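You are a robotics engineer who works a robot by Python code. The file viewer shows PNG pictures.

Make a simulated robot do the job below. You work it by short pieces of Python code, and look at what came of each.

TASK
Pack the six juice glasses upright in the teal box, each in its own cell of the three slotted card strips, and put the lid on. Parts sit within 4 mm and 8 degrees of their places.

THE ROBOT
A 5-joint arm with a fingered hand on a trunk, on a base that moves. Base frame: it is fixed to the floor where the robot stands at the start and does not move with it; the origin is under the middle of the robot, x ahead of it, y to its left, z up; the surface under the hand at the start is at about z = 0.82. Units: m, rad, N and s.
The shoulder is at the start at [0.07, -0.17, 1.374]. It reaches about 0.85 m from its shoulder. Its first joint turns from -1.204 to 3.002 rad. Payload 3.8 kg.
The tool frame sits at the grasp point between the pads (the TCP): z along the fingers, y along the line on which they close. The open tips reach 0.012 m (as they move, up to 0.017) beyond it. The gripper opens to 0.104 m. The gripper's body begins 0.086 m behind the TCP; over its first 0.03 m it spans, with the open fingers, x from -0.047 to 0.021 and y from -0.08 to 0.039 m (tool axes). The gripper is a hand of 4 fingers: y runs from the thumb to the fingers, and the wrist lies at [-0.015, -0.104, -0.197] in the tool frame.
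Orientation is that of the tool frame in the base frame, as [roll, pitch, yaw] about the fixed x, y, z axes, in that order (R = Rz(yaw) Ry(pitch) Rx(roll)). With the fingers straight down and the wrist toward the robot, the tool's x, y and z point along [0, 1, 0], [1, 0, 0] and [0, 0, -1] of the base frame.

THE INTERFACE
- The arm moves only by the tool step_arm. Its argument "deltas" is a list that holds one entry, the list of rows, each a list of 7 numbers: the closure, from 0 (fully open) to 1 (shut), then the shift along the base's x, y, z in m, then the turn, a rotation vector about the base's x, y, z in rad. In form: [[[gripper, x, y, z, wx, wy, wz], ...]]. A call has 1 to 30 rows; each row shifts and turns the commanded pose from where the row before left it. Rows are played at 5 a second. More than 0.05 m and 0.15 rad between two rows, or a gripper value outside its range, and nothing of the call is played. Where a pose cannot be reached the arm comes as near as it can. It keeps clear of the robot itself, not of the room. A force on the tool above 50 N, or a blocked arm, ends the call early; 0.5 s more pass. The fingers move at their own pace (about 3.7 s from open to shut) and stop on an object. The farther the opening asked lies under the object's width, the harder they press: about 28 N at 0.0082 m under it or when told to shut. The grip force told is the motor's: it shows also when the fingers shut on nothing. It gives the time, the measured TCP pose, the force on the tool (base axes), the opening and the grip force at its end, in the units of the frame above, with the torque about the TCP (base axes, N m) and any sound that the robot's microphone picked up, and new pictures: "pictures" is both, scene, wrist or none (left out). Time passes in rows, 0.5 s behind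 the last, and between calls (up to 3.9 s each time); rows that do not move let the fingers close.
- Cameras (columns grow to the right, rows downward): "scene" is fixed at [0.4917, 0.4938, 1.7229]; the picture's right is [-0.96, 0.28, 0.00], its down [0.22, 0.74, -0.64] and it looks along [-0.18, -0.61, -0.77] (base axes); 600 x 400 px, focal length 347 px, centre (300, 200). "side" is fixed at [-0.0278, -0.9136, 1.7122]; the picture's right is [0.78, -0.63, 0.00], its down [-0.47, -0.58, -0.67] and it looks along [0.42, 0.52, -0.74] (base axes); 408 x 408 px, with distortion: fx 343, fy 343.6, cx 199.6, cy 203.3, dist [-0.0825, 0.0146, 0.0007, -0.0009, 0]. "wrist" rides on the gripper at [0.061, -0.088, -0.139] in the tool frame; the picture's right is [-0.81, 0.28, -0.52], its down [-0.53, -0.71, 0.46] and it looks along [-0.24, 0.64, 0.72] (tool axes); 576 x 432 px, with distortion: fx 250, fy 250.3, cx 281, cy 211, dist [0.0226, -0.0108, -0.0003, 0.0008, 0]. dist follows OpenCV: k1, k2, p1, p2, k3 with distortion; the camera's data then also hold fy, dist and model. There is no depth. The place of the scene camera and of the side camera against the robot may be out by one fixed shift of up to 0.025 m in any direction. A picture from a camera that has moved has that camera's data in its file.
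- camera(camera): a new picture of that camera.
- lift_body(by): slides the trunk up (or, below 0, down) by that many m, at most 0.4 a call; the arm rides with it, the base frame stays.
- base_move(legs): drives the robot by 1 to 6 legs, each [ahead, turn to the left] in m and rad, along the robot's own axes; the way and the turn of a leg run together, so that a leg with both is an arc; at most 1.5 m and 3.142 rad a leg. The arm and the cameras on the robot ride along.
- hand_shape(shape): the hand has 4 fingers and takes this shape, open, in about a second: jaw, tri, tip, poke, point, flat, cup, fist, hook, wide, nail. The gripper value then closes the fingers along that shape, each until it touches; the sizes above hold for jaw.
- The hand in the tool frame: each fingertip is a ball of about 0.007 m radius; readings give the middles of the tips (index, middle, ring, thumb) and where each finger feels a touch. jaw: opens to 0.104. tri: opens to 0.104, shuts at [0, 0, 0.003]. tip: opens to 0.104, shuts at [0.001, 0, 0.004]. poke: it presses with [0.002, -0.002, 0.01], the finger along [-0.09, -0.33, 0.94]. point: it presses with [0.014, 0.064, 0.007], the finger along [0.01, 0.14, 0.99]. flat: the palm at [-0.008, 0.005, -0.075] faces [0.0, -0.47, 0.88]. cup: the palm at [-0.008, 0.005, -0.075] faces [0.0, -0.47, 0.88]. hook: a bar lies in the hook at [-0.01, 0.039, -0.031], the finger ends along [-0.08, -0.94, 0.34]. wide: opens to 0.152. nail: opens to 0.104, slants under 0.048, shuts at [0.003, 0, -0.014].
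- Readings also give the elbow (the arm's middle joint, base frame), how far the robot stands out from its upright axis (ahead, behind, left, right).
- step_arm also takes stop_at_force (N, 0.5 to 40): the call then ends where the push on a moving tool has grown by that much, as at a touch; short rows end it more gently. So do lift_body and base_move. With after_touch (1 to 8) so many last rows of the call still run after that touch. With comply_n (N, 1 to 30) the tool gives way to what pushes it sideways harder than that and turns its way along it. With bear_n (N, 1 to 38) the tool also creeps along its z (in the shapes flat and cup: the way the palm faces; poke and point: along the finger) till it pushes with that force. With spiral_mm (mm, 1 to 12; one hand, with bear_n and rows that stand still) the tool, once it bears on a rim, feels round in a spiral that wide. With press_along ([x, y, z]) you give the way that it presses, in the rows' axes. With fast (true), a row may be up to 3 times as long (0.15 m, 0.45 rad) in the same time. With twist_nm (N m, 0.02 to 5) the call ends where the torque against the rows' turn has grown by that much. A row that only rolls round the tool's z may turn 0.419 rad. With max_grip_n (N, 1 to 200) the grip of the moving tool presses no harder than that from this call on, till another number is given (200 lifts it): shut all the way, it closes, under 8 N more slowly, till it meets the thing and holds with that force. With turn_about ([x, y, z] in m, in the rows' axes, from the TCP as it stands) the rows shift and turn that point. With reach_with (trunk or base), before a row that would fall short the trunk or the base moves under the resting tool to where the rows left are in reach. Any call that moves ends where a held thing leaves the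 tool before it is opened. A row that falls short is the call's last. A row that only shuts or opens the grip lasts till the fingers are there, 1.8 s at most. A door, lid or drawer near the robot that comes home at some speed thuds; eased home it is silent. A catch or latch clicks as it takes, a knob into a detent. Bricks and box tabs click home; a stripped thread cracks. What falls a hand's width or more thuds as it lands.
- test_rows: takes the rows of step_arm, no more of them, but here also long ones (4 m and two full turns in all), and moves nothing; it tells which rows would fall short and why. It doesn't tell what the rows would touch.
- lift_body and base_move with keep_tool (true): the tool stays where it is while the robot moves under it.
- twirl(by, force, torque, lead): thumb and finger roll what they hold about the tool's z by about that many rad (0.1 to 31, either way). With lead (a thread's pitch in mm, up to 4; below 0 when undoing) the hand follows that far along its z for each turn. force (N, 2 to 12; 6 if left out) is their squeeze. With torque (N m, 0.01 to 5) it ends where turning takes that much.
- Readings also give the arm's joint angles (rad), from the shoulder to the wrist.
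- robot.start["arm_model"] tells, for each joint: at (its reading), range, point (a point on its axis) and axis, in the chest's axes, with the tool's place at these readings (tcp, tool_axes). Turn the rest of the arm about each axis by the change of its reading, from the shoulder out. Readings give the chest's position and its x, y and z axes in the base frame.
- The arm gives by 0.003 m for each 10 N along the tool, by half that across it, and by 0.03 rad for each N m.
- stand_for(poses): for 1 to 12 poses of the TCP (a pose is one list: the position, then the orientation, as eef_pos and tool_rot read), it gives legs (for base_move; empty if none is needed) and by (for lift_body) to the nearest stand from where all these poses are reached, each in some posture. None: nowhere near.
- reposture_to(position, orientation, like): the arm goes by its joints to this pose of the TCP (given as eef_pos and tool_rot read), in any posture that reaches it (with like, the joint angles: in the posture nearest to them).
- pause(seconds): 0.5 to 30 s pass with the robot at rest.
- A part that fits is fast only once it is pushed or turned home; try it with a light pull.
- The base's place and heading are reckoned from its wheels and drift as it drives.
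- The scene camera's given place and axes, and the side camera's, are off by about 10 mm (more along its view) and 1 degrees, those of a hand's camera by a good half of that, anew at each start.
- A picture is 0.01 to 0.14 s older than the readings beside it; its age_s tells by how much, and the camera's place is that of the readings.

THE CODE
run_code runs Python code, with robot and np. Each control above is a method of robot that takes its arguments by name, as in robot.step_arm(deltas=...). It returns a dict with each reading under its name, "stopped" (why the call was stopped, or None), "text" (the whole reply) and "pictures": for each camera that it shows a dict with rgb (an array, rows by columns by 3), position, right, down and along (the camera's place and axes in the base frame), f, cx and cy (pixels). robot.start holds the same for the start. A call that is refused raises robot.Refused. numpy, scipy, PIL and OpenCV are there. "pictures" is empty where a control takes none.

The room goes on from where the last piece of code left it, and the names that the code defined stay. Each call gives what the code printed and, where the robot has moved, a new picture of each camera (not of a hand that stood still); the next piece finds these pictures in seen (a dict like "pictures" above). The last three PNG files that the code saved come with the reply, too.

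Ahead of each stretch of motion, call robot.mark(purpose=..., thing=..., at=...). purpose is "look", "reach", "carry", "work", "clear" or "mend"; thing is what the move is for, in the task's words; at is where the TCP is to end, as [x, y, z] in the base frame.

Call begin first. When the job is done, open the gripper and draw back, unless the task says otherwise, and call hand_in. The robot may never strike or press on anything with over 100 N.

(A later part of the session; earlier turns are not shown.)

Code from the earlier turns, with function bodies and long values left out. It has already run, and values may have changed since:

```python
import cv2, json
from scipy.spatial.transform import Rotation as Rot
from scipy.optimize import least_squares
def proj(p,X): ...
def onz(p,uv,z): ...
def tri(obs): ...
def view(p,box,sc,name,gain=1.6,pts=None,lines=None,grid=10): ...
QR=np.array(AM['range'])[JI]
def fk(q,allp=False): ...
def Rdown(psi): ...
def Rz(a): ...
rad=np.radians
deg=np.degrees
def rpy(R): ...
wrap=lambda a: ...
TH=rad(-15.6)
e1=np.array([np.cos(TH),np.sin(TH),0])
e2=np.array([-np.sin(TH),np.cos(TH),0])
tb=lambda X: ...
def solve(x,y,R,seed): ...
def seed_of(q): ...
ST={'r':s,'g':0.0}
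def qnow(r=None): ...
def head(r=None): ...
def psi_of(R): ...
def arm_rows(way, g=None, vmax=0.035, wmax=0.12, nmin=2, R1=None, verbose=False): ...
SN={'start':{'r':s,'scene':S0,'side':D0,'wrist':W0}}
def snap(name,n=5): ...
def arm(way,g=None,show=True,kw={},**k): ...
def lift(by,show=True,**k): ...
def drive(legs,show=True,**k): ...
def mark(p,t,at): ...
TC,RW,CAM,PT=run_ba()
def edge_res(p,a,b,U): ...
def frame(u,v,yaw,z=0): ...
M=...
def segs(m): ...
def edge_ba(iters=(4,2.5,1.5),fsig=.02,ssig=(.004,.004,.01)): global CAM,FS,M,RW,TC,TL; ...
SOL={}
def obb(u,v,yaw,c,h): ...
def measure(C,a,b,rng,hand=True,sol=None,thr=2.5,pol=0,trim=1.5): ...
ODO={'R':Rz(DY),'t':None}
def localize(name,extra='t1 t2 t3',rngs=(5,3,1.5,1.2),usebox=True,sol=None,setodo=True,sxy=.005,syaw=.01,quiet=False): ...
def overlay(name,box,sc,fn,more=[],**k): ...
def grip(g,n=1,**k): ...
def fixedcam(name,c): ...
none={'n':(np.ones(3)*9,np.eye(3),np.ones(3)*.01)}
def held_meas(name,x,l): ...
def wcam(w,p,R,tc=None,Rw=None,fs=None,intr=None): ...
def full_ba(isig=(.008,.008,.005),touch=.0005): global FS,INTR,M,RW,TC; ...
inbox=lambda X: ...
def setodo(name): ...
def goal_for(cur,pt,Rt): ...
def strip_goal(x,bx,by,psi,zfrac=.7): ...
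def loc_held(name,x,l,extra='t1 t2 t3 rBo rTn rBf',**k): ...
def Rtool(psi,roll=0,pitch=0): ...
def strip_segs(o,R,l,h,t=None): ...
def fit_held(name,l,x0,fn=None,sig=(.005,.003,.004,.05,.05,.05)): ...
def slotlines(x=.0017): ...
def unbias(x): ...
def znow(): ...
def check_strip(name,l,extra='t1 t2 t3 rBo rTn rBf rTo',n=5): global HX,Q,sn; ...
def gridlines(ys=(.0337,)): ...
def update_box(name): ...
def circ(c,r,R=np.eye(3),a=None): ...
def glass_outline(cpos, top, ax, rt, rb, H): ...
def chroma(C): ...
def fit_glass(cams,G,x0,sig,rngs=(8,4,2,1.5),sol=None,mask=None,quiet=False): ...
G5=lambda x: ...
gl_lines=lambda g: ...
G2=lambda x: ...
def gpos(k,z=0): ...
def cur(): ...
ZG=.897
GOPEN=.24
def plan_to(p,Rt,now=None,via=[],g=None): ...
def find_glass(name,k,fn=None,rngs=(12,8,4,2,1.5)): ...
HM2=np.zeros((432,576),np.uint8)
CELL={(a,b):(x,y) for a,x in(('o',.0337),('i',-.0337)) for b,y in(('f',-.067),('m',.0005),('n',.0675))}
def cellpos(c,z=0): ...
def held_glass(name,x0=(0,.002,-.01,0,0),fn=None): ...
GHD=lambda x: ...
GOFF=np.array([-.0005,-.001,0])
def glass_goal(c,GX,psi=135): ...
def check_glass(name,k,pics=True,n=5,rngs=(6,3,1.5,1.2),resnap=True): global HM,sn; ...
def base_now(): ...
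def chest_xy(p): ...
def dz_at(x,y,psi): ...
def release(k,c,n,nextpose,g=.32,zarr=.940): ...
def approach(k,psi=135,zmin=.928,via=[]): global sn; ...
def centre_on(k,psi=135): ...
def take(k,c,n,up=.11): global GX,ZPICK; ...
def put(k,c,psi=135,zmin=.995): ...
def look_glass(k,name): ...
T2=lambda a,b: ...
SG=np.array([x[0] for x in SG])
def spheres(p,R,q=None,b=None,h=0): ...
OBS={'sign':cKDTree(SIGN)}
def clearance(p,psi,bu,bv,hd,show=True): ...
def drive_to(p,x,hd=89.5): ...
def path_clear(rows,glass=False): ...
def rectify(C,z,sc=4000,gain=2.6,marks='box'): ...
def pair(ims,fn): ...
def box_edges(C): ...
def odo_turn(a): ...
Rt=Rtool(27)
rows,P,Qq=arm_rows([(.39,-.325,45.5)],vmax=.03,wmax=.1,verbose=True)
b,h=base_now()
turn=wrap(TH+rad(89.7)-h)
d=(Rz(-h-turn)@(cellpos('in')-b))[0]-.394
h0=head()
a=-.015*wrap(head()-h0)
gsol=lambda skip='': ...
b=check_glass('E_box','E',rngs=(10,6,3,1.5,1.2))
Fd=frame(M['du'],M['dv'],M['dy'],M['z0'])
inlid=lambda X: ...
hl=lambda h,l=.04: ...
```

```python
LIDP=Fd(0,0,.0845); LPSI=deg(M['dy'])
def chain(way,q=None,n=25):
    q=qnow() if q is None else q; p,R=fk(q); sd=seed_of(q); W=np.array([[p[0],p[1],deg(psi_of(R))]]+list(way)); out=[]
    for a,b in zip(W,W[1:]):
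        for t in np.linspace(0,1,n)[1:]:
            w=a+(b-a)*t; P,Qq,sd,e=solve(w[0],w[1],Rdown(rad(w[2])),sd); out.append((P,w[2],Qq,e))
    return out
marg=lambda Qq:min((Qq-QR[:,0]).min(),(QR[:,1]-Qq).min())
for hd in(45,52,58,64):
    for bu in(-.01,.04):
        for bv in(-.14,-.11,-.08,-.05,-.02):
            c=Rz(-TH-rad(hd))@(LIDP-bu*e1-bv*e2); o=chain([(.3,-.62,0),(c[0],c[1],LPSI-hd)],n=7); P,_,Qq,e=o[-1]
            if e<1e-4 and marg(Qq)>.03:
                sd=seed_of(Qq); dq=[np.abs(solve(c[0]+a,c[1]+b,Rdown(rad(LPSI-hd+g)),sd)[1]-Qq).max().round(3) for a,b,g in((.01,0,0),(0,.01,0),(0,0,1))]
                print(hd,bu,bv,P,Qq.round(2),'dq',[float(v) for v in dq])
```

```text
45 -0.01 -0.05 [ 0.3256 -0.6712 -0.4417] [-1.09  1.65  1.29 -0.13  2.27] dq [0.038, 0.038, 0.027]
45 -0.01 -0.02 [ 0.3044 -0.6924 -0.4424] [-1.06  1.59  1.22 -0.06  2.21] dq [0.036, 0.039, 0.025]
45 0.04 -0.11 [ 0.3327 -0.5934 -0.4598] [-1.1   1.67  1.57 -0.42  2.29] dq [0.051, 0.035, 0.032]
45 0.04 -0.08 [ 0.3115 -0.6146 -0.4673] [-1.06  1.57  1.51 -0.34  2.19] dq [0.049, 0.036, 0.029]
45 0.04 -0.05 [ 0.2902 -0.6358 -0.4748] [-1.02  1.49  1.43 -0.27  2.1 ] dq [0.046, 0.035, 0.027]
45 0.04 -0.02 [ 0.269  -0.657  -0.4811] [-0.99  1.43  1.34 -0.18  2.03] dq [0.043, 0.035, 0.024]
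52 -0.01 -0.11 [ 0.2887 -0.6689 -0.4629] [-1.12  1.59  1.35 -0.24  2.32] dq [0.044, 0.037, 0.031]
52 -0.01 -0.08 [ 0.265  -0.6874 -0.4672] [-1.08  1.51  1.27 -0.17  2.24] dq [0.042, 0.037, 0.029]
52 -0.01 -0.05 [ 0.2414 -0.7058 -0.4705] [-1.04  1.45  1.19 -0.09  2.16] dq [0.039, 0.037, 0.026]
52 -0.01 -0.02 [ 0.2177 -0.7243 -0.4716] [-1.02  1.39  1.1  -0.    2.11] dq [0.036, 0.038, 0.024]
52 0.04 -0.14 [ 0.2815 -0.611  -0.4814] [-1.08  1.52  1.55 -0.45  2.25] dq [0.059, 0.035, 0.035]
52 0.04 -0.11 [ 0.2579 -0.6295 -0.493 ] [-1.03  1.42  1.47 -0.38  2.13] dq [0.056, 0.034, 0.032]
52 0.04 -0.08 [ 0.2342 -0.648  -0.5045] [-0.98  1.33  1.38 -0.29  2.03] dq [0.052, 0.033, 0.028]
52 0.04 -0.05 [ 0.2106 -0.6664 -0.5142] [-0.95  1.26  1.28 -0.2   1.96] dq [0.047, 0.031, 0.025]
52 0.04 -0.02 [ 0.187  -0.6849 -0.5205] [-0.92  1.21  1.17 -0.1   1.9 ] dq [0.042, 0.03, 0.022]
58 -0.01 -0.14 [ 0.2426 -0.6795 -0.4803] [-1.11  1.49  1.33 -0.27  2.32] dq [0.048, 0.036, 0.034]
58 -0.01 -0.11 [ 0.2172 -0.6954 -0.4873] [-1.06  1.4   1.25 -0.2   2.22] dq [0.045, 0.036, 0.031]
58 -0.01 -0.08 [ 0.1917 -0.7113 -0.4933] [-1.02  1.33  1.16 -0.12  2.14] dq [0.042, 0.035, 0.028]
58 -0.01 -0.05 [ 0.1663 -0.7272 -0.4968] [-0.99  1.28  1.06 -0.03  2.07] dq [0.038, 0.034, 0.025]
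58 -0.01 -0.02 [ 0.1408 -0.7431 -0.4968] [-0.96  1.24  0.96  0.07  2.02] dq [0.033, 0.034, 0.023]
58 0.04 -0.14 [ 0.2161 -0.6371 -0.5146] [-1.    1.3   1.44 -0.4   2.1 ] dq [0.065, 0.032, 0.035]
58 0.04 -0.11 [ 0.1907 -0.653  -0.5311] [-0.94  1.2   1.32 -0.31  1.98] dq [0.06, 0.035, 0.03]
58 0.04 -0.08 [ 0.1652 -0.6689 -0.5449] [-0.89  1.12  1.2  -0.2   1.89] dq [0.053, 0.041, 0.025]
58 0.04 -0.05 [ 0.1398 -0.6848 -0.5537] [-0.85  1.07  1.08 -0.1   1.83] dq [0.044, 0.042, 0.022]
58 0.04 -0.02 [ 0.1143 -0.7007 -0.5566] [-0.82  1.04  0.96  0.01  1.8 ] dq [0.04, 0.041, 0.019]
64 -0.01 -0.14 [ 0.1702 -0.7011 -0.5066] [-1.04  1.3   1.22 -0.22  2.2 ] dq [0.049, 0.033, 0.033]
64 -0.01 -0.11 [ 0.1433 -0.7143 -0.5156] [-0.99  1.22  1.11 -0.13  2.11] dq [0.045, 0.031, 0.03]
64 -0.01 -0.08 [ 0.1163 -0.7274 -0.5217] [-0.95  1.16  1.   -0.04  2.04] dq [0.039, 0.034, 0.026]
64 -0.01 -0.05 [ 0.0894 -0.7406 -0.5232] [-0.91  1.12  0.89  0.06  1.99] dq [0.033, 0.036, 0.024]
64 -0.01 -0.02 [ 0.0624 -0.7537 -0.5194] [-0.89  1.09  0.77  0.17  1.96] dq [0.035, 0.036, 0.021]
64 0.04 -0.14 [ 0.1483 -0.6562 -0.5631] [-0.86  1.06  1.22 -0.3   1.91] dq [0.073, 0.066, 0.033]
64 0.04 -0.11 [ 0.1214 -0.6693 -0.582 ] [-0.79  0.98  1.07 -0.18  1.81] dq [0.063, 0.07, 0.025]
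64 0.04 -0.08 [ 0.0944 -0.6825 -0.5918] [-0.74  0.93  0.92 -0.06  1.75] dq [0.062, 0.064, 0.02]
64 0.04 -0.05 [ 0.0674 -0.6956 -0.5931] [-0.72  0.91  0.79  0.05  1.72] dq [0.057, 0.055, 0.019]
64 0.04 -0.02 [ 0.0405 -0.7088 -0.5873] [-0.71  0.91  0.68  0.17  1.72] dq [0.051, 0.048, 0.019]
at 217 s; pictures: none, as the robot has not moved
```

```python
ww,ll=M['dw'],M['dl']; per=np.concatenate([np.linspace(a,b,16) for a,b in(((-ll,-ww),(ll,-ww)),((ll,-ww),(ll,ww)),((ll,ww),(-ll,ww)),((-ll,ww),(-ll,-ww)))])
LIDPTS=np.concatenate([np.c_[per,np.full(len(per),z)] for z in(.03,.06,.088)])
def clr(P,ps,Qq,bu,bv,hd,H,lid):
    b=bu*e1+bv*e2; h=TH+rad(hd); p=b+Rz(h)@P+[0,0,H]; R=Rtool(hd+ps); L=spheres(p,R,Qq,b,h); X=np.array([l[0] for l in L]); r=np.array([l[1] for l in L])
    if lid: X=np.r_[X,LIDPTS@R.T+p]; r=np.r_[r,np.zeros(len(LIDPTS))]
    return np.array([(OBS['sign'].query(X)[0]-r).min(),(.825-X@e1-r).min(),marg(Qq),p[2]])
def legs_path(bu,bv,hd,legs):
    o=[]
    for s_,t in legs:
        for i in range(20): hd+=t/40; bu+=s_/20*np.cos(rad(hd)); bv+=s_/20*np.sin(rad(hd)); hd+=t/40; o.append((bu,bv,hd))
    return o
H=1.48
for hd in(18,22,26,30):
  for bv in(-.02,.02,.06):
    bu=-.012; c=Rz(-TH-rad(hd))@(LIDP-bu*e1-bv*e2); o=chain([(c[0],c[1],LPSI-hd)],n=12); P,_,Qq,e=o[-1]
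    if e>1e-4 or marg(Qq)<.02: continue
    a=np.min([clr(*k[:3],bu,bv,hd,H,False) for k in o],0)
    o2=chain([(.44,-.44,10),(.42,-.36,90)],q=Qq,n=10); b_=np.min([clr(*k[:3],bu,bv,hd,H,True) for k in o2],0)
    lp=legs_path(bu,bv,hd,[(-.1,90-hd),(-.3,0)]); c_=np.min([clr(*o2[-1][:3],*k,H,True) for k in lp],0)
    up=np.min([clr(P,LPSI-hd,Qq,bu,bv,hd,hh,True) for hh in np.linspace(.903-P[2],H,12)],0)
    print(hd,bv,P,Qq.round(2),'\n   in',a,'up',up,'arm',b_,'base',c_,np.round(lp[-1],3))
```

```text
18 -0.02 [ 0.5874 -0.4793 -0.323 ] [-1.1   2.37  1.35  0.    2.59] 
   in [0.0792 0.0587 0.0533 1.1144] up [0.0487 0.0499 0.0533 0.903 ] arm [0.0178 0.0621 0.1011 1.0963] base [0.0029 0.1769 0.1952 1.1574] [-0.067 -0.396 90.   ]
18 0.02 [ 0.5751 -0.5174 -0.3136] [-1.07  2.29  1.28  0.09  2.51] 
   in [0.061  0.0587 0.0776 1.112 ] up [0.0486 0.0499 0.0776 0.903 ] arm [0.0055 0.0621 0.1173 1.0963] base [0.0028 0.1769 0.1952 1.1574] [-0.067 -0.356 90.   ]
18 0.06 [ 0.5627 -0.5554 -0.3023] [-1.06  2.22  1.19  0.19  2.43] 
   in [0.0438 0.0587 0.0955 1.1096] up [0.0488 0.0499 0.0955 0.903 ] arm [0.003  0.0621 0.1298 1.0963] base [0.0024 0.1769 0.1952 1.1574] [-0.067 -0.316 90.   ]
22 -0.02 [ 0.5526 -0.5191 -0.3444] [-1.11  2.26  1.35 -0.03  2.54] 
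   in [0.0532 0.0587 0.0406 1.1098] up [0.0485 0.0499 0.0406 0.903 ] arm [0.0028 0.0593 0.0881 1.0963] base [0.0038 0.1727 0.1952 1.1574] [-0.065 -0.398 90.   ]
22 0.02 [ 0.5376 -0.5562 -0.3364] [-1.09  2.18  1.28  0.06  2.45] 
   in [0.0344 0.0587 0.0661 1.1073] up [0.0485 0.0499 0.0661 0.903 ] arm [0.0017 0.0593 0.106  1.0963] base [0.0021 0.1727 0.1952 1.1574] [-0.065 -0.358 90.   ]
22 0.06 [ 0.5226 -0.5933 -0.3265] [-1.07  2.11  1.19  0.16  2.38] 
   in [0.0206 0.0587 0.0853 1.1044] up [0.049  0.0499 0.0853 0.903 ] arm [0.0012 0.0593 0.12   1.0963] base [0.0023 0.1727 0.1952 1.1574] [-0.065 -0.318 90.   ]
26 -0.02 [ 0.515  -0.5564 -0.3632] [-1.12  2.15  1.35 -0.05  2.48] 
   in [0.0271 0.0587 0.0353 1.1047] up [0.0486 0.0499 0.0353 0.903 ] arm [0.0024 0.0568 0.0818 1.0963] base [0.0024 0.1678 0.1952 1.1574] [-0.062 -0.4   90.   ]
26 0.02 [ 0.4975 -0.5924 -0.3566] [-1.09  2.07  1.27  0.04  2.4 ] 
   in [0.0099 0.0587 0.0616 1.099 ] up [0.0494 0.0499 0.0616 0.903 ] arm [0.0017 0.0568 0.101  1.0963] base [0.0032 0.1678 0.1952 1.1574] [-0.062 -0.36  90.   ]
26 0.06 [ 0.4799 -0.6283 -0.3478] [-1.07  2.    1.18  0.14  2.33] 
   in [-0.0039  0.0587  0.0816  1.0928] up [0.0486 0.0499 0.0816 0.903 ] arm [0.0003 0.0568 0.1161 1.0963] base [0.003  0.1678 0.1952 1.1574] [-0.062 -0.32  90.   ]
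30 -0.02 [ 0.4749 -0.591  -0.3804] [-1.12  2.03  1.34 -0.07  2.43] 
   in [0.0037 0.0587 0.0361 1.0917] up [0.0499 0.0499 0.0361 0.903 ] arm [0.0009 0.0546 0.0813 1.0959] base [0.0033 0.1625 0.1952 1.1574] [-0.06  -0.403 90.   ]
30 0.02 [ 0.4549 -0.6256 -0.3752] [-1.09  1.95  1.25  0.02  2.35] 
   in [-0.0066  0.0587  0.0629  1.0836] up [0.0494 0.0499 0.0629 0.903 ] arm [-0.0028  0.0547  0.1015  1.0922] base [0.0028 0.1625 0.1952 1.1574] [-0.06  -0.363 90.   ]
30 0.06 [ 0.4349 -0.6603 -0.3672] [-1.07  1.89  1.15  0.13  2.28] 
   in [-0.0064  0.0587  0.0834  1.0764] up [0.0486 0.0499 0.0834 0.903 ] arm [-0.0038  0.0547  0.1175  1.0883] base [0.0045 0.1625 0.1952 1.1574] [-0.06  -0.323 90.   ]
at 217 s; pictures: none, as the robot has not moved
```

```python
for hd,bv in((12,-.04),(15,-.04),(15,-.02),(18,-.04),(18,-.02)):
    bu=-.012; c=Rz(-TH-rad(hd))@(LIDP-bu*e1-bv*e2); o=chain([(c[0],c[1],LPSI-hd)],n=12); P,_,Qq,e=o[-1]
    if e>1e-4 or marg(Qq)<.02: print(hd,bv,'no',Qq); continue
    print(hd,bv,P,Qq.round(2),'in',[np.min([clr(*k[:3],bu,bv,hd,HH,False) for k in o],0) for HH in(1.48,1.42)],'drive in',np.min([clr(*o[0][:3],*k,1.42,False) for k in legs_path(-.012,-.275,90,[(bv+.275,0),(0,hd-90)])],0))
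    for way in([(.42,-.42,5),(.36,-.25,90)],[(.42,-.40,10),(.355,-.22,90)]):
        o2=chain(way,q=Qq,n=10); b_=np.min([clr(*k[:3],bu,bv,hd,H,True) for k in o2],0)
        for s_ in(0,-.1):
            lp=legs_path(bu,bv,hd,[(s_,90-hd),(-.25,0)]); c_=np.min([clr(*o2[-1][:3],*k,H,True) for k in lp],0)
            print('    ',way[-1],s_,'arm',b_,'base',c_,np.round(lp[-1],3))
```

```text
12 -0.04 no [-1.0732  2.5852  1.3588  0.0442  2.7097]
15 -0.04 [ 0.6169 -0.4286 -0.3096] [-1.1   2.5   1.37  0.    2.67] in [array([0.1112, 0.0587, 0.0546, 1.1189]), array([0.0868, 0.0587, 0.0546, 1.0589])] drive in [0.0518 0.2412 0.2866 1.0589]
     (0.36, -0.25, 90) 0 arm [0.0534 0.0681 0.0988 1.0831] base [0.0537 0.2602 0.2538 1.1462] [-0.012 -0.29  90.   ]
     (0.36, -0.25, 90) -0.1 arm [0.0534 0.0681 0.0988 1.0831] base [0.0647 0.2884 0.2538 1.1462] [-0.069 -0.364 90.   ]
     (0.355, -0.22, 90) 0 arm [0.0418 0.0677 0.1065 1.0888] base [0.0873 0.2711 0.251  1.1772] [-0.012 -0.29  90.   ]
     (0.355, -0.22, 90) -0.1 arm [0.0418 0.0677 0.1065 1.0888] base [0.0955 0.3061 0.251  1.1772] [-0.069 -0.364 90.   ]
15 -0.02 [ 0.6117 -0.4479 -0.3042] [-1.08  2.46  1.34  0.04  2.63] in [array([0.1002, 0.0587, 0.0691, 1.1177]), array([0.0752, 0.0587, 0.0691, 1.0577])] drive in [0.0538 0.2402 0.2845 1.0577]
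     (0.36, -0.25, 90) 0 arm [0.0459 0.0681 0.1085 1.0831] base [0.0568 0.2602 0.2538 1.1462] [-0.012 -0.27  90.   ]
     (0.36, -0.25, 90) -0.1 arm [0.0459 0.0681 0.1085 1.0831] base [0.0665 0.2884 0.2538 1.1462] [-0.069 -0.344 90.   ]
     (0.355, -0.22, 90) 0 arm [0.0309 0.0677 0.1157 1.0888] base [0.0899 0.2711 0.251  1.1772] [-0.012 -0.27  90.   ]
     (0.355, -0.22, 90) -0.1 arm [0.0309 0.0677 0.1157 1.0888] base [0.0976 0.3061 0.251  1.1772] [-0.069 -0.344 90.   ]
18 -0.04 [ 0.5936 -0.4603 -0.3278] [-1.11  2.42  1.38 -0.03  2.64] in [array([0.0898, 0.0587, 0.0381, 1.1156]), array([0.0658, 0.0587, 0.0381, 1.0556])] drive in [0.0498 0.2408 0.2812 1.0556]
     (0.36, -0.25, 90) 0 arm [0.0345 0.0659 0.0835 1.0831] base [0.0535 0.2603 0.2538 1.1462] [-0.012 -0.29  90.   ]
     (0.36, -0.25, 90) -0.1 arm [0.0345 0.0659 0.0835 1.0831] base [0.0616 0.2849 0.2538 1.1462] [-0.067 -0.366 90.   ]
     (0.355, -0.22, 90) 0 arm [0.0266 0.0656 0.0905 1.0888] base [0.0876 0.271  0.251  1.1772] [-0.012 -0.29  90.   ]
     (0.355, -0.22, 90) -0.1 arm [0.0266 0.0656 0.0905 1.0888] base [0.0928 0.3026 0.251  1.1772] [-0.067 -0.366 90.   ]
18 -0.02 [ 0.5874 -0.4793 -0.323 ] [-1.1   2.37  1.35  0.    2.59] in [array([0.0792, 0.0587, 0.0533, 1.1144]), array([0.0546, 0.0587, 0.0533, 1.0544])] drive in [0.0519 0.2398 0.279  1.0544]
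     (0.36, -0.25, 90) 0 arm [0.0233 0.0659 0.0941 1.0831] base [0.0566 0.2603 0.2538 1.1462] [-0.012 -0.27  90.   ]
     (0.36, -0.25, 90) -0.1 arm [0.0233 0.0659 0.0941 1.0831] base [0.0639 0.2849 0.2538 1.1462] [-0.067 -0.346 90.   ]
     (0.355, -0.22, 90) 0 arm [0.0143 0.0656 0.1007 1.0888] base [0.0899 0.271  0.251  1.1772] [-0.012 -0.27  90.   ]
     (0.355, -0.22, 90) -0.1 arm [0.0143 0.0656 0.1007 1.0888] base [0.0937 0.3026 0.251  1.1772] [-0.067 -0.346 90.   ]
at 217 s; pictures: none, as the robot has not moved
```

```python
release('E','in',6,(.40,-.325,45),g=.34,zarr=1.058)
snap('E_out',6); localize('E_out',extra='t1 t2 t3 rBf rTn',rngs=(3,1.5,1.2))
pair([rectify(CAM['E_out'],.0605),rectify(CAM['E_out'],.094,marks='glass')],'b.png')
mark('reach','lid',LIDP)
b,h=base_now(); d=-.03-tb(b)[1]; turn=wrap(TH+rad(15.3)-h); h0=head()
drive([(d/1.025,0),(0,turn/.99)],show=False); odo_turn(-.015*wrap(head()-h0)); print(ST['r']['stopped'],tb(base_now()[0]),deg(base_now()[1]-TH))
sn=snap('lid_hi',5); CAM['lid_hi']=wcam(sn['wrist'],*cur()); S=segs(M)
view(CAM['lid_hi'],(0,0,576,432),2,'a.png',lines=[S[k] for k in 'dTo dTi dTn dTf bTo bTf'.split()]+[np.r_[SG,SG[:1]]],grid=40)
Rt=Rtool(LPSI); way,tilt,zend,rows=plan_to(LIDP,Rt,g=.55); print(robot.test_rows(deltas=[rows])['text'][:200]); path_clear(rows)
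```

```text
open 0.0704 None [0.0, 0.5, -0.1]
up 0.15468988569798814 [0.4, -0.1, -0.4] None
bTo:13:-0.7/0.5 bTi:35:0.4/0.4 bTn:39:0.4/0.2 bTf:16:-0.2/0.1 t1:12:0.0/0.1 t2:14:-0.2/0.3 t3:30:0.2/0.2 rBf:11:-0.0/0.2
loc E_out shift [0.0007 0.0027 0.0017] [-0.0017 -0.     -0.0064] -> tcp [0.3189 0.1182 1.0564] psi 134.8 tilt [-0.05 -0.96]
None [ 0.0003 -0.0528  0.    ] 13.107343806860618
Traceback (most recent call last):
  File "code62", line 10, in <module>
    Rt=Rtool(LPSI); way,tilt,zend,rows=plan_to(LIDP,Rt,g=.55); print(robot.test_rows(deltas=[rows])['text'][:200]); path_clear(rows)
                                       ~~~~~~~^^^^^^^^^^^^^^^
  File "code40", line 13, in plan_to
    rows,P,Qq=arm_rows(way,R1=tilt,g=g,verbose=True); return way,tilt,P[2]-fk(qnow())[0][2]+now[0][2],rows
              ~~~~~~~~^^^^^^^^^^^^^^^^^^^^^^^^^^^^^^
  File "code9", line 22, in arm_rows
    for t in ts: a=at(t,s_); s_=a[3]; A.append(a)
                   ~~^^^^^^
  File "code9", line 19, in at
    assert e<3e-4 and np.all(Q>QR[:,0]+.004) and np.all(Q<QR[:,1]-.004),(t,P,Q,e)
           ^^^^^^^^^^^^^^^^^^^^^^^^^^^^^^^^^^^^^^^^^^^^^^^^^^^^^^^^^^^^
AssertionError: (np.float64(1.0), array([ 0.6269, -0.3961, -0.3049]), array([-1.0906,  2.5726,  1.4026, -0.0195,  2.713 ]), np.float64(6.037614852516526e-12))
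at 226 s; pictures: scene, wrist, side, b.png, a.png
```

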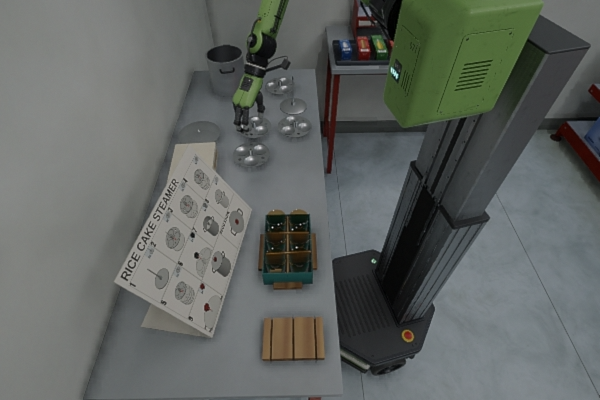

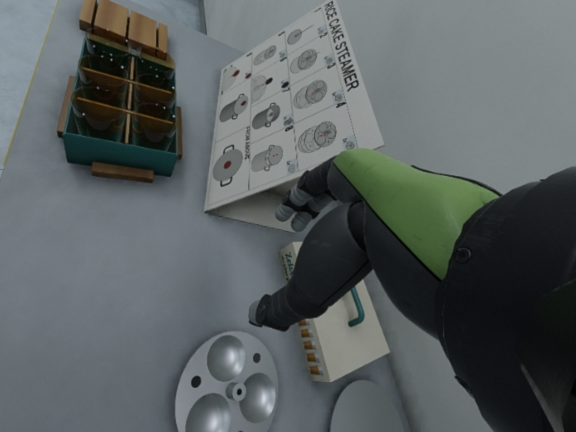

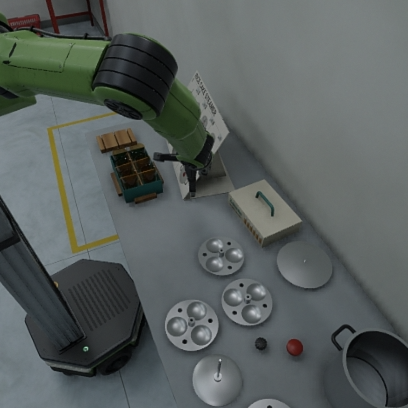

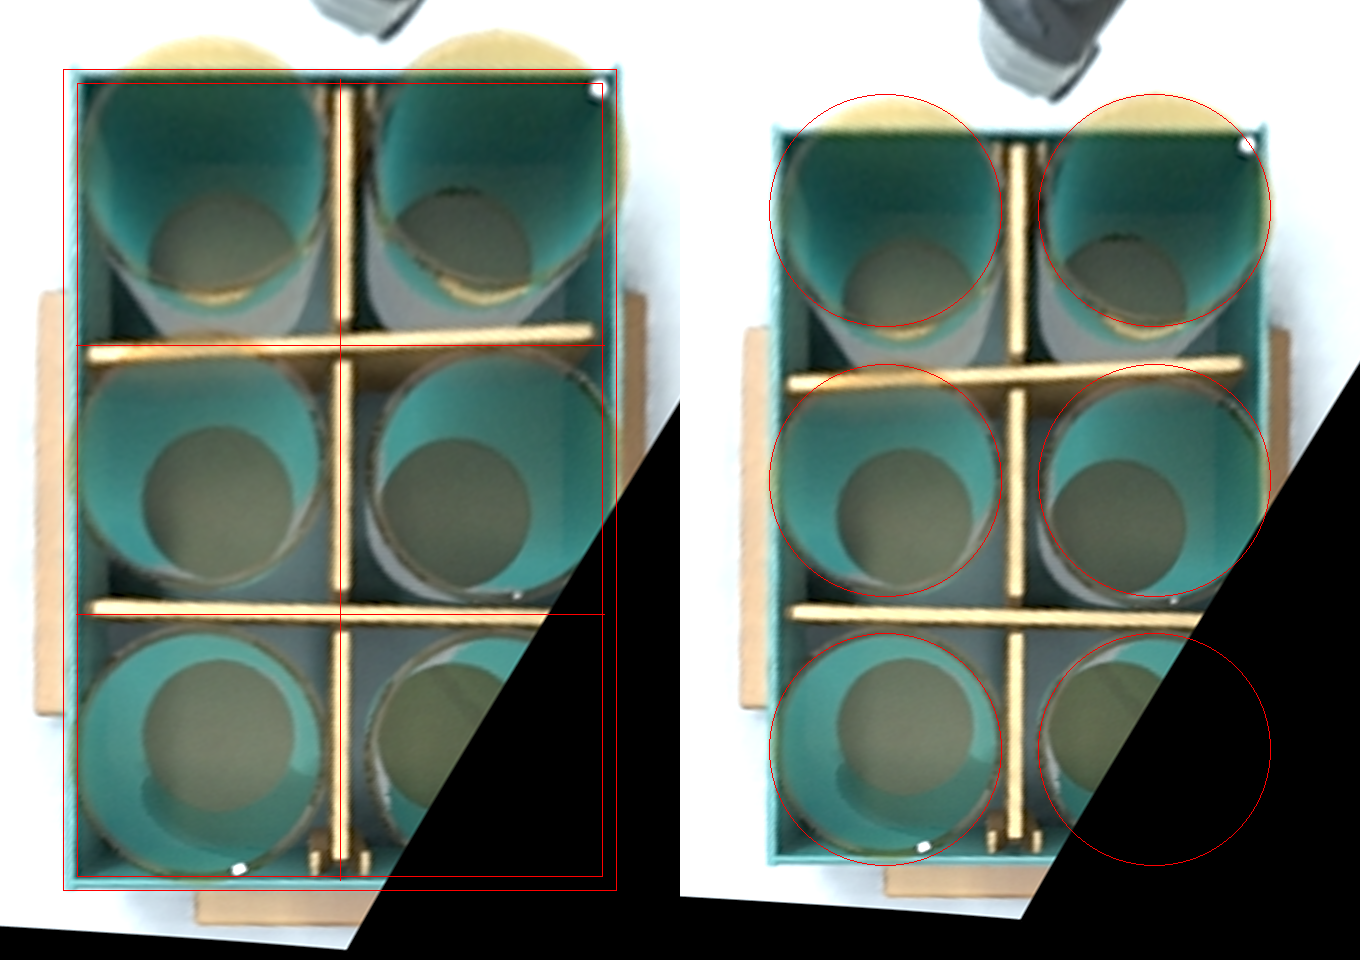

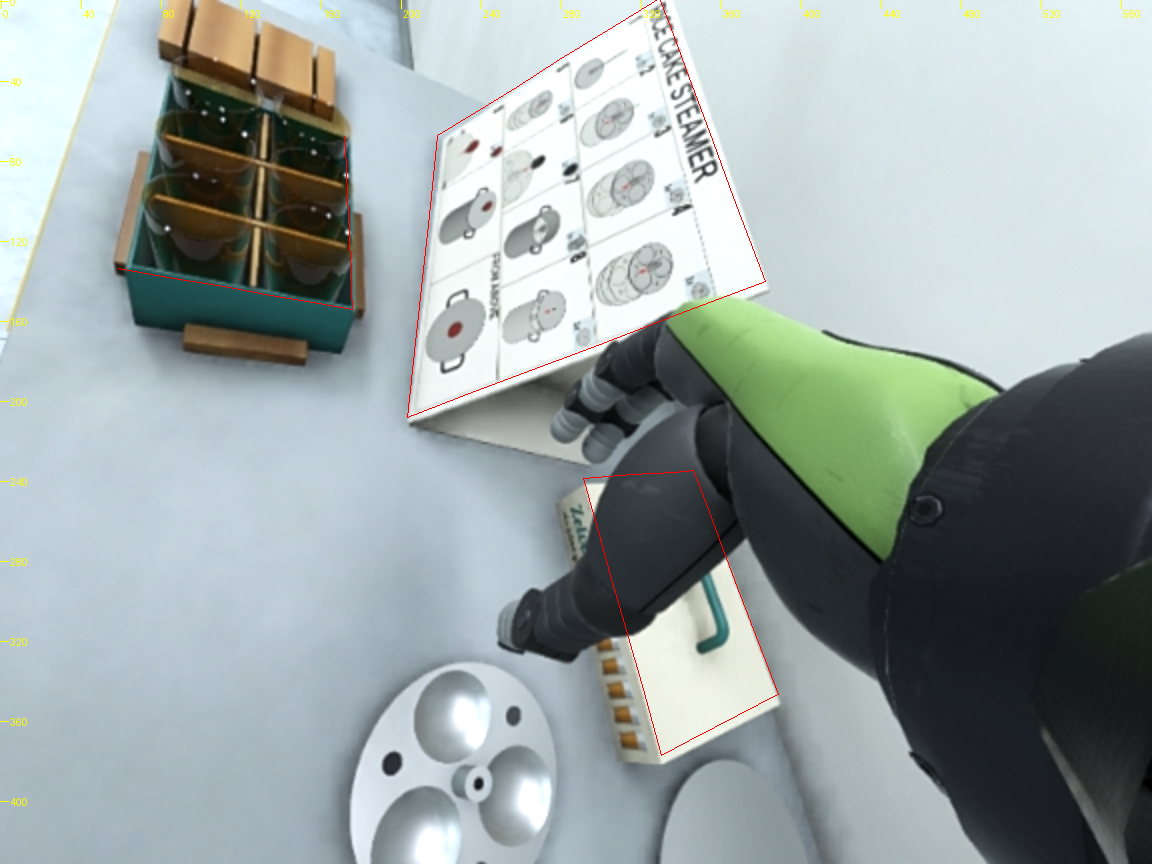

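```python
HM=HM2
localize('lid_hi',extra='dTo dTf dTi t3 rBf',rngs=(6,4,2,1.5,1.2)); print(tb(base_now()[0]),deg(base_now()[1]-TH))
for roll in(-4,0,4):
    try:
        Rt=Rtool(LPSI,roll); way,tilt,zend,rows=plan_to(LIDP,Rt,g=.55,now=TL['lid_hi']); print(roll,robot.test_rows(deltas=[rows])['text'][:100]); path_clear(rows)
    except AssertionError as e: print(roll,e)
```

```text
bTo:23:-0.4/0.5 bTi:33:0.5/0.1 bTn:38:0.1/0.1 bBf:11:0.3/0.1 bIf:39:-0.4/0.1 bVfo:8:-0.0/0.1 bVfi:11:-0.1/0.1 dTo:23:-0.0/0.0 dTf:32:0.1/0.0 dTi:16:0.0/0.1 t3:13:0.5/0.2 rBf:39:0.0/0.1
loc lid_hi shift [ 0.0017  0.0033 -0.0008] [ 0.0008 -0.0008  0.0162] -> tcp [ 0.458  -0.2761  1.0545] psi 58.74 tilt [-0.75 -0.13]
[-0.0017 -0.0569  0.    ] 14.037870452187427
rows 12 end [ 0.6245 -0.4016 -0.2918] [-1.0392  2.5333  1.4792 -0.1191  2.6811] z range 1.0561 1.1607 1.137
-4 every row is in reach
fingertips at the last pose, as now bent (base frame): [[0.625, -0.494, 1.135]
path clearance {'sign': 0.104, 'pot': 0.453, 'wall': 0.055}
0 (np.float64(1.0), array([ 0.6245, -0.4016, -0.3113]), array([-1.1052,  2.5645,  1.3954, -0.0269,  2.7191]), np.float64(7.121137013399448e-12))
4 (np.float64(0.9666666666666667), array([ 0.617 , -0.3991, -0.3206]), array([-1.129 ,  2.5729,  1.3548,  0.0632,  2.7035]), np.float64(6.983358336043466e-12))
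at 226 s; pictures: scene, wrist, side
```

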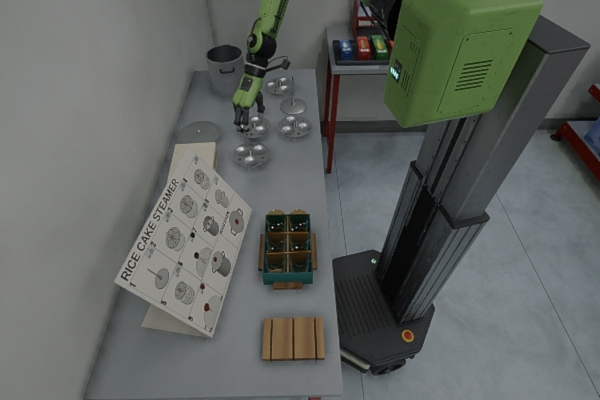

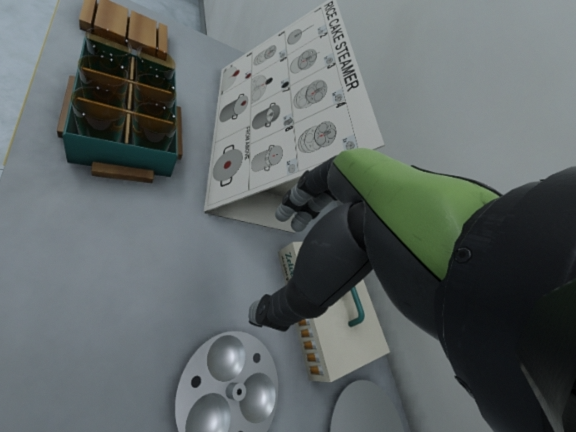

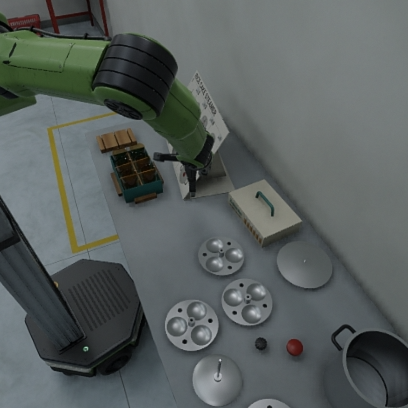

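```python
RL=Rtool(LPSI,-5); HOFF=np.array([0,0,.002])
way,tilt,zend,rows=plan_to(LIDP-RL@HOFF,RL,g=.62,now=TL['lid_hi'])
arm(way,R1=tilt,g=.62,show=False)
lift(.945-znow(),show=False); sn=snap('lid_pre',6); print(ST['r']['force'])
HM=np.zeros((432,576),np.uint8)
cv2.fillPoly(HM,[np.array([(266,232),(276,203),(300,173),(345,145),(500,170),(576,150),(576,432),(470,432),(436,345),(400,322),(372,280),(325,314),(280,318),(250,304),(250,276),(268,266)])],1)
p,R=localize('lid_pre',extra='dTo dTn dTf dTi dBi',usebox=False,rngs=(6,4,2,1.5,1.2))
print('tcp in lid',inlid(p+R@HOFF),deg(psi_of(R)-TH)-LPSI)
overlay('lid_pre',(60,100,500,432),2.6,'a.png',more=hl(.029,.037),gain=1.3)
```

```text
rows 12 end [ 0.6243 -0.4016 -0.2867] [-1.0222  2.5249  1.4999 -0.1414  2.6708] z range 1.0561 1.1644 1.1421
chest-frame tcp [ 0.6242 -0.4003 -0.2862] psi -10.45 tilt [ 4.59 -0.66] err mm [-0.2  1.3  0.5] None
[0.2, 0.3, -0.9]
dTo:23:-0.1/0.0 dTn:40:-0.0/0.2 dTf:30:0.0/0.1 dTi:40:0.1/0.2 dBi:39:-0.2/0.3
loc lid_pre shift [-0.0012  0.0004  0.0012] [-0.0001 -0.0008 -0.0044] -> tcp [ 0.6954 -0.293   0.9457] psi 3.4 tilt [5.01 0.36]
tcp in lid [0.0009 0.0013 0.1276] -0.14733275182303185
at 231 s; pictures: scene, wrist, side, a.png
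```

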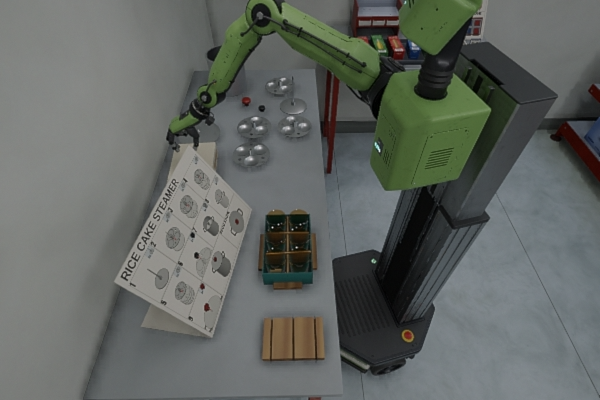

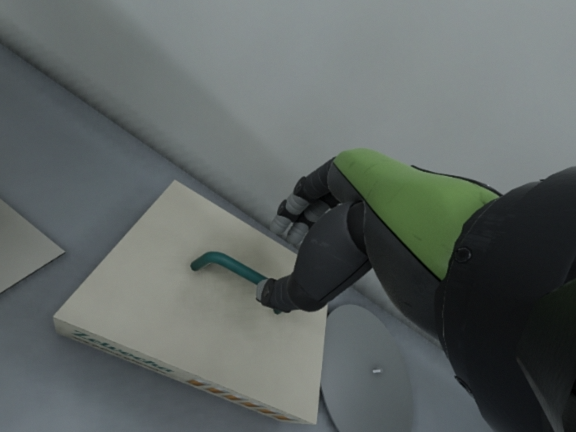

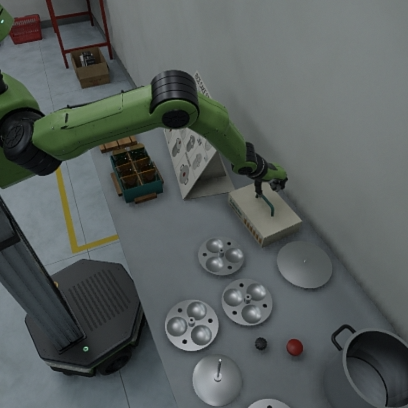

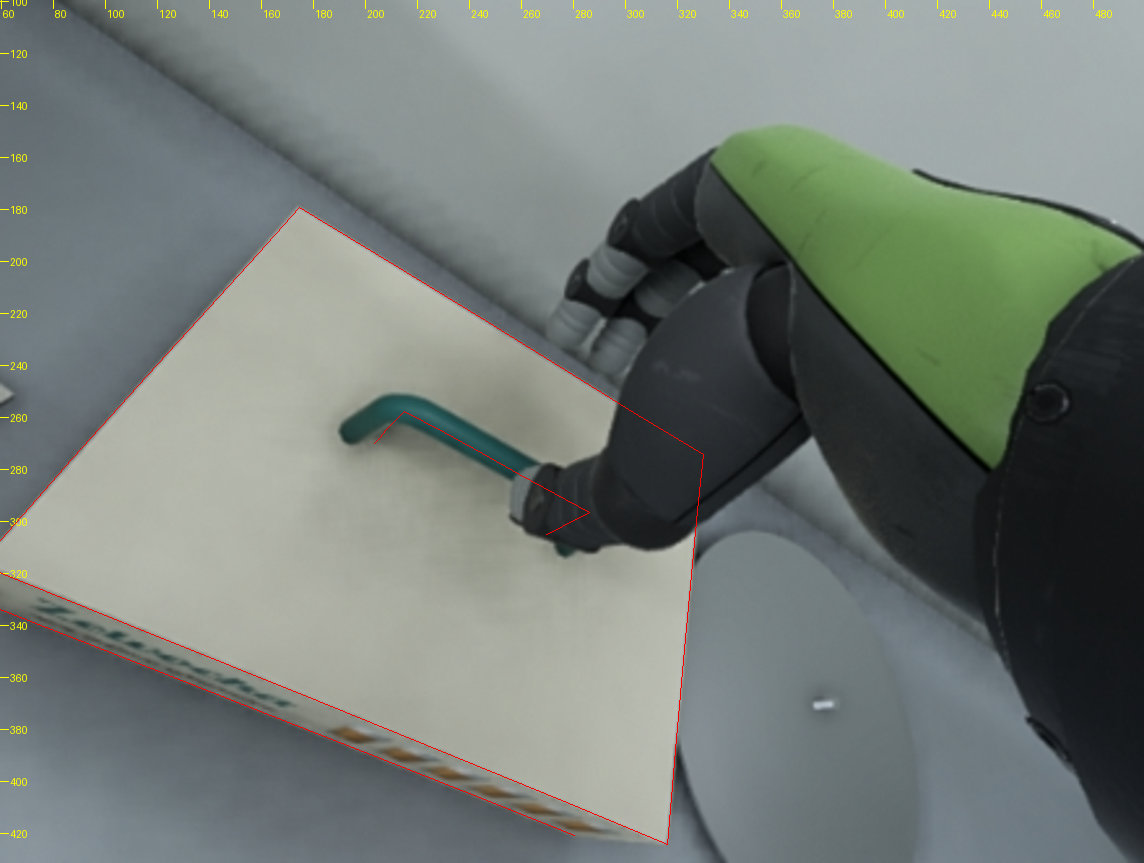

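```python
lift(-.042,show=False); print(ST['r']['force'],znow())
grip(1.0,max_grip_n=16); sn=snap('lid_grip',5)
p,R=localize('lid_grip',extra='dTo dTn dTf dTi dBi',usebox=False,rngs=(4,2,1.5,1.2),setodo=False)
print('tcp in lid',inlid(p+R@HOFF),deg(psi_of(R)-TH)-LPSI)
overlay('lid_grip',(180,180,380,330),5.5,'a.png',gain=1.8)
```

```text
[1.0, -0.8, 0.4] 0.9037650532887378
{'stopped': None, 'clock': 234.5, 'eef_pos': [0.582, -0.492, 0.9029], 'tool_rot': [3.055, -0.001, 1.322], 'force': [0.4, -0.4, -0.4], 'mean force': [0.25, -0.01, 0.11], 'wrist_torque': [0.08, -0.01, -0.02], 'opening': 0.0004, 'finger_force': 16.2, 'fingertips': [[0.0109, 0.0036, 0.0044], [-0.008, 0.0072, 0.0032], [-0.0247, -0.0073, -0.0592], [-0.0017, -0.0074, 0.0018]], 'touch': [[0.0098, 0.0024, -0.0022], [-0.0097, 0.0039, -0.0012], None, [-0.0003, -0.0051, -0.0021]], 'joint angles': [-1.019, 2.525, 0.0, 1.506, 0.0, -0.147, 2.672], "joints allow a turn about the tool's z of": [0.0, 0.0], 'robot x, y, heading': [-0.0161, -0.0517, -0.065], 'chest position': [-0.014, -0.0522, 1.1901]}
dTo:12:0.2/0.7 dTn:4:-0.0/0.6 dTf:7:0.0/0.6 dTi:8:0.0/0.4 dBi:9:0.1/0.6
loc lid_grip shift [-0.0006  0.0013 -0.0005] [-0.0001  0.0003  0.0077] -> tcp [ 0.6931 -0.2913  0.9021] psi 3.77 tilt [4.96 0.37]
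tcp in lid [-0.0014  0.0031  0.0841] 0.22157993440190626
at 234 s; pictures: scene, wrist, side, a.png
```

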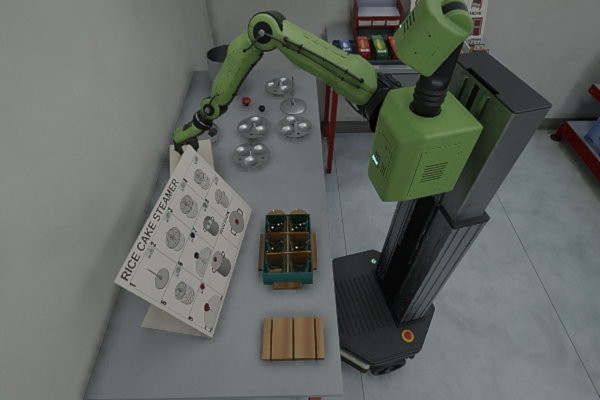

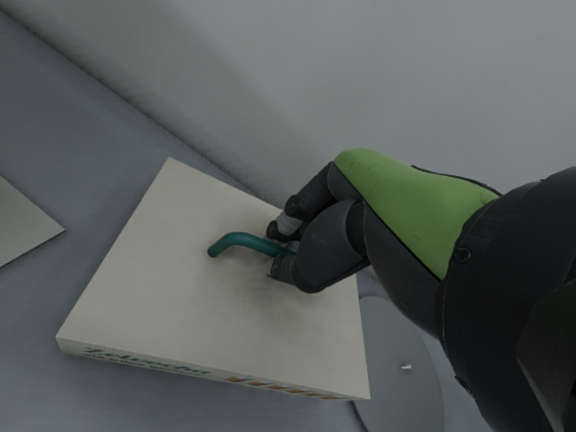

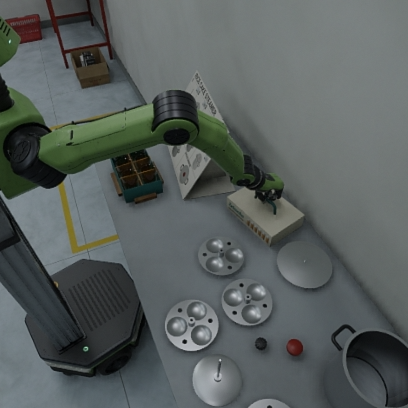

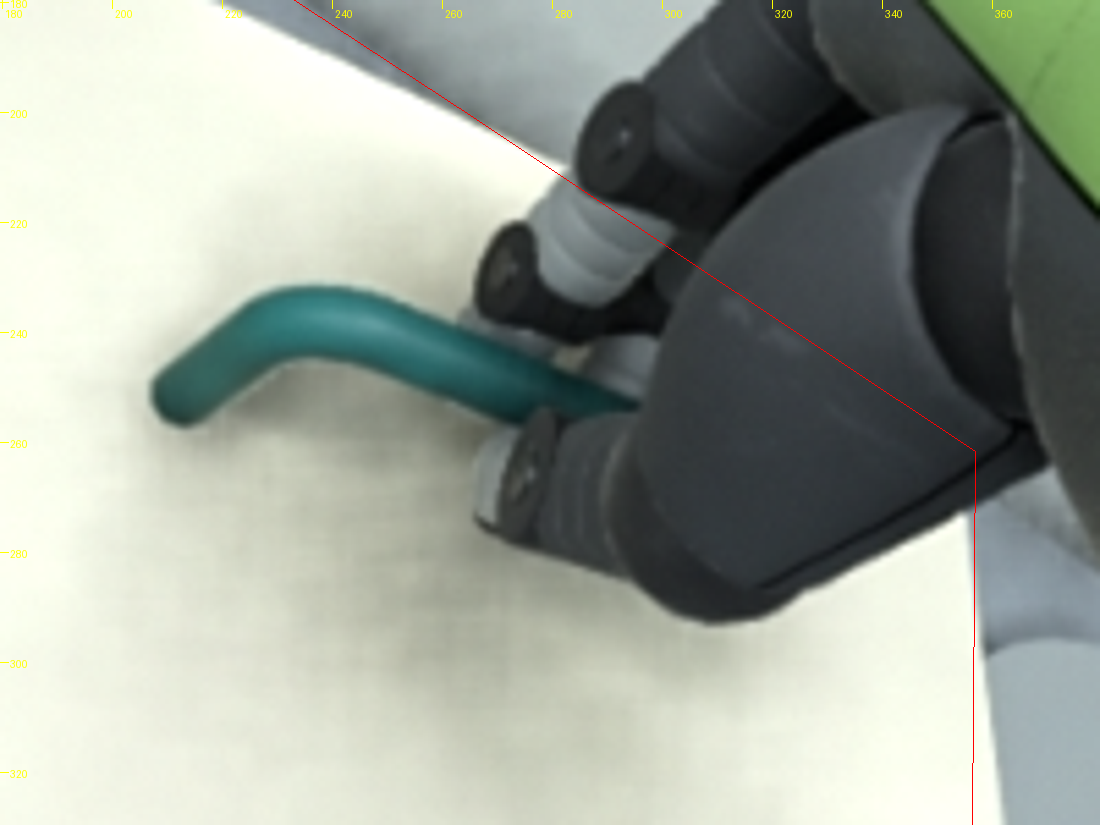

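```python
def lid_segs(o,R):
    # o: middle of the top face; R: x along the lid, y toward the fingers, z down
    F=lambda x,y,z:o+R@np.array([x,y,z]); l,w,h=M['dl'],M['dw'],M['dh']
    return {'T+y':(F(-l,w,0),F(l,w,0)),'T-y':(F(-l,-w,0),F(l,-w,0)),'T+x':(F(l,-w,0),F(l,w,0)),'T-x':(F(-l,-w,0),F(-l,w,0)),'B-y':(F(-l,-w,h),F(l,-w,h)),'V+':(F(l,-w,0),F(l,-w,h)),'V-':(F(-l,-w,0),F(-l,-w,h))}
def fit_lid(name,x0,corners=None,rngs=(3,1.5,1.2),fn=None):
    C=wcam(SN[name]['wrist'],np.zeros(3),np.eye(3)); x=np.array(x0,float); G=lambda x:lid_segs(x[:3],Rot.from_rotvec(x[3:]).as_matrix())
    if corners is not None: x=least_squares(lambda y:np.r_[(proj(C,[G(y)['T+x'][1],G(y)['T+x'][0],G(y)['T-x'][0]])-corners).ravel(),(y-x0)/np.r_[[.02]*3,[.3]*3]],x,x_scale=.01).x
    for rng in rngs:
        S=G(x); ED=[(k,measure(C,*S[k],rng,sol=none)) for k in S if rng<3.5 or k[0]=='T']; ED=[e for e in ED if len(e[1])>1]
        res=least_squares(lambda y:np.concatenate([(y-x)/.1]+[edge_res(C,*G(y)[k],U)/(.25*max(1,rng/2))/np.sqrt(max(1,len(U)/4)) for k,U in ED]),x,loss='soft_l1',f_scale=.7,x_scale=.002); x=res.x
    S=G(x); print(' '.join('%s:%d:%.1f/%.1f'%(k,len(U),np.median(edge_res(C,*S[k],U)),edge_res(C,*S[k],U).std()) for k,U in ED))
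    print('lid in tool',x[:3],deg(x[3:]).round(2),'bar',x[:3]+Rot.from_rotvec(x[3:]).apply([0,0,-.030]))
    if fn: view(C,(20,120,440,432),2.8,fn,lines=list(S.values()),grid=20,gain=1.3)
    return x
LX=fit_lid('lid_grip',[0,0,.028,.08,0,0],corners=np.array([(168,156),(56,337),(370,400)]),fn='a.png')
def lid_world(pR,x):
    p,R=pR; Rl=R@Rot.from_rotvec(x[3:]).as_matrix(); o=p+R@x[:3]; l,w,h=M['dl'],M['dw'],M['dh']
    return np.array([o+Rl@[a*l,b*w,z] for z in(h,0) for a,b in((1,1),(1,-1),(-1,-1),(-1,1))]),Rl
Q,Rl=lid_world(cur(),LX); print(inlid(Q[:4]),deg(psi_of(Rl)-TH))
x=fit_lid('lid_pre',[0,-.007,.074,.087,0,0],corners=np.array([(174.5,179.5),(53,318),(316.5,424)])); print(inlid(lid_world(TL['lid_pre'],x)[0][:4]))
view(fixedcam('lid_grip','side'),(215,160,320,260),10,'b.png',pts=Q)
```

```text
T+y:16:-0.2/0.8 T-y:40:-0.2/0.1 T+x:40:-0.0/0.1 T-x:16:0.1/0.6 B-y:34:0.2/0.4 V+:3:-0.4/0.4 V-:16:-0.1/0.4
lid in tool [-0.0015 -0.0001  0.0315] [ 0.76 -4.98 -9.06] bar [0.0011 0.0001 0.0016]
[[ 0.0634  0.1123 -0.005 ]
 [-0.0822  0.0899 -0.0147]
 [-0.0509 -0.1221  0.0063]
 [ 0.0947 -0.0997  0.016 ]] 12.129022769636697
T+y:18:-0.2/0.7 T-y:40:-0.2/0.2 T+x:40:-0.1/0.0 T-x:20:0.2/0.6 B-y:35:0.2/0.5 V+:3:-0.3/0.3 V-:13:0.1/0.3
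lid in tool [ 0.0004 -0.0062  0.0764] [ 1.81 -3.18  0.07] bar [ 0.0021 -0.0053  0.0465]
[[ 0.0788  0.1059 -0.0038]
 [-0.0686  0.1066 -0.0121]
 [-0.0703 -0.1084 -0.0004]
 [ 0.0771 -0.1091  0.0079]]
at 234 s; pictures: a.png, b.png
```

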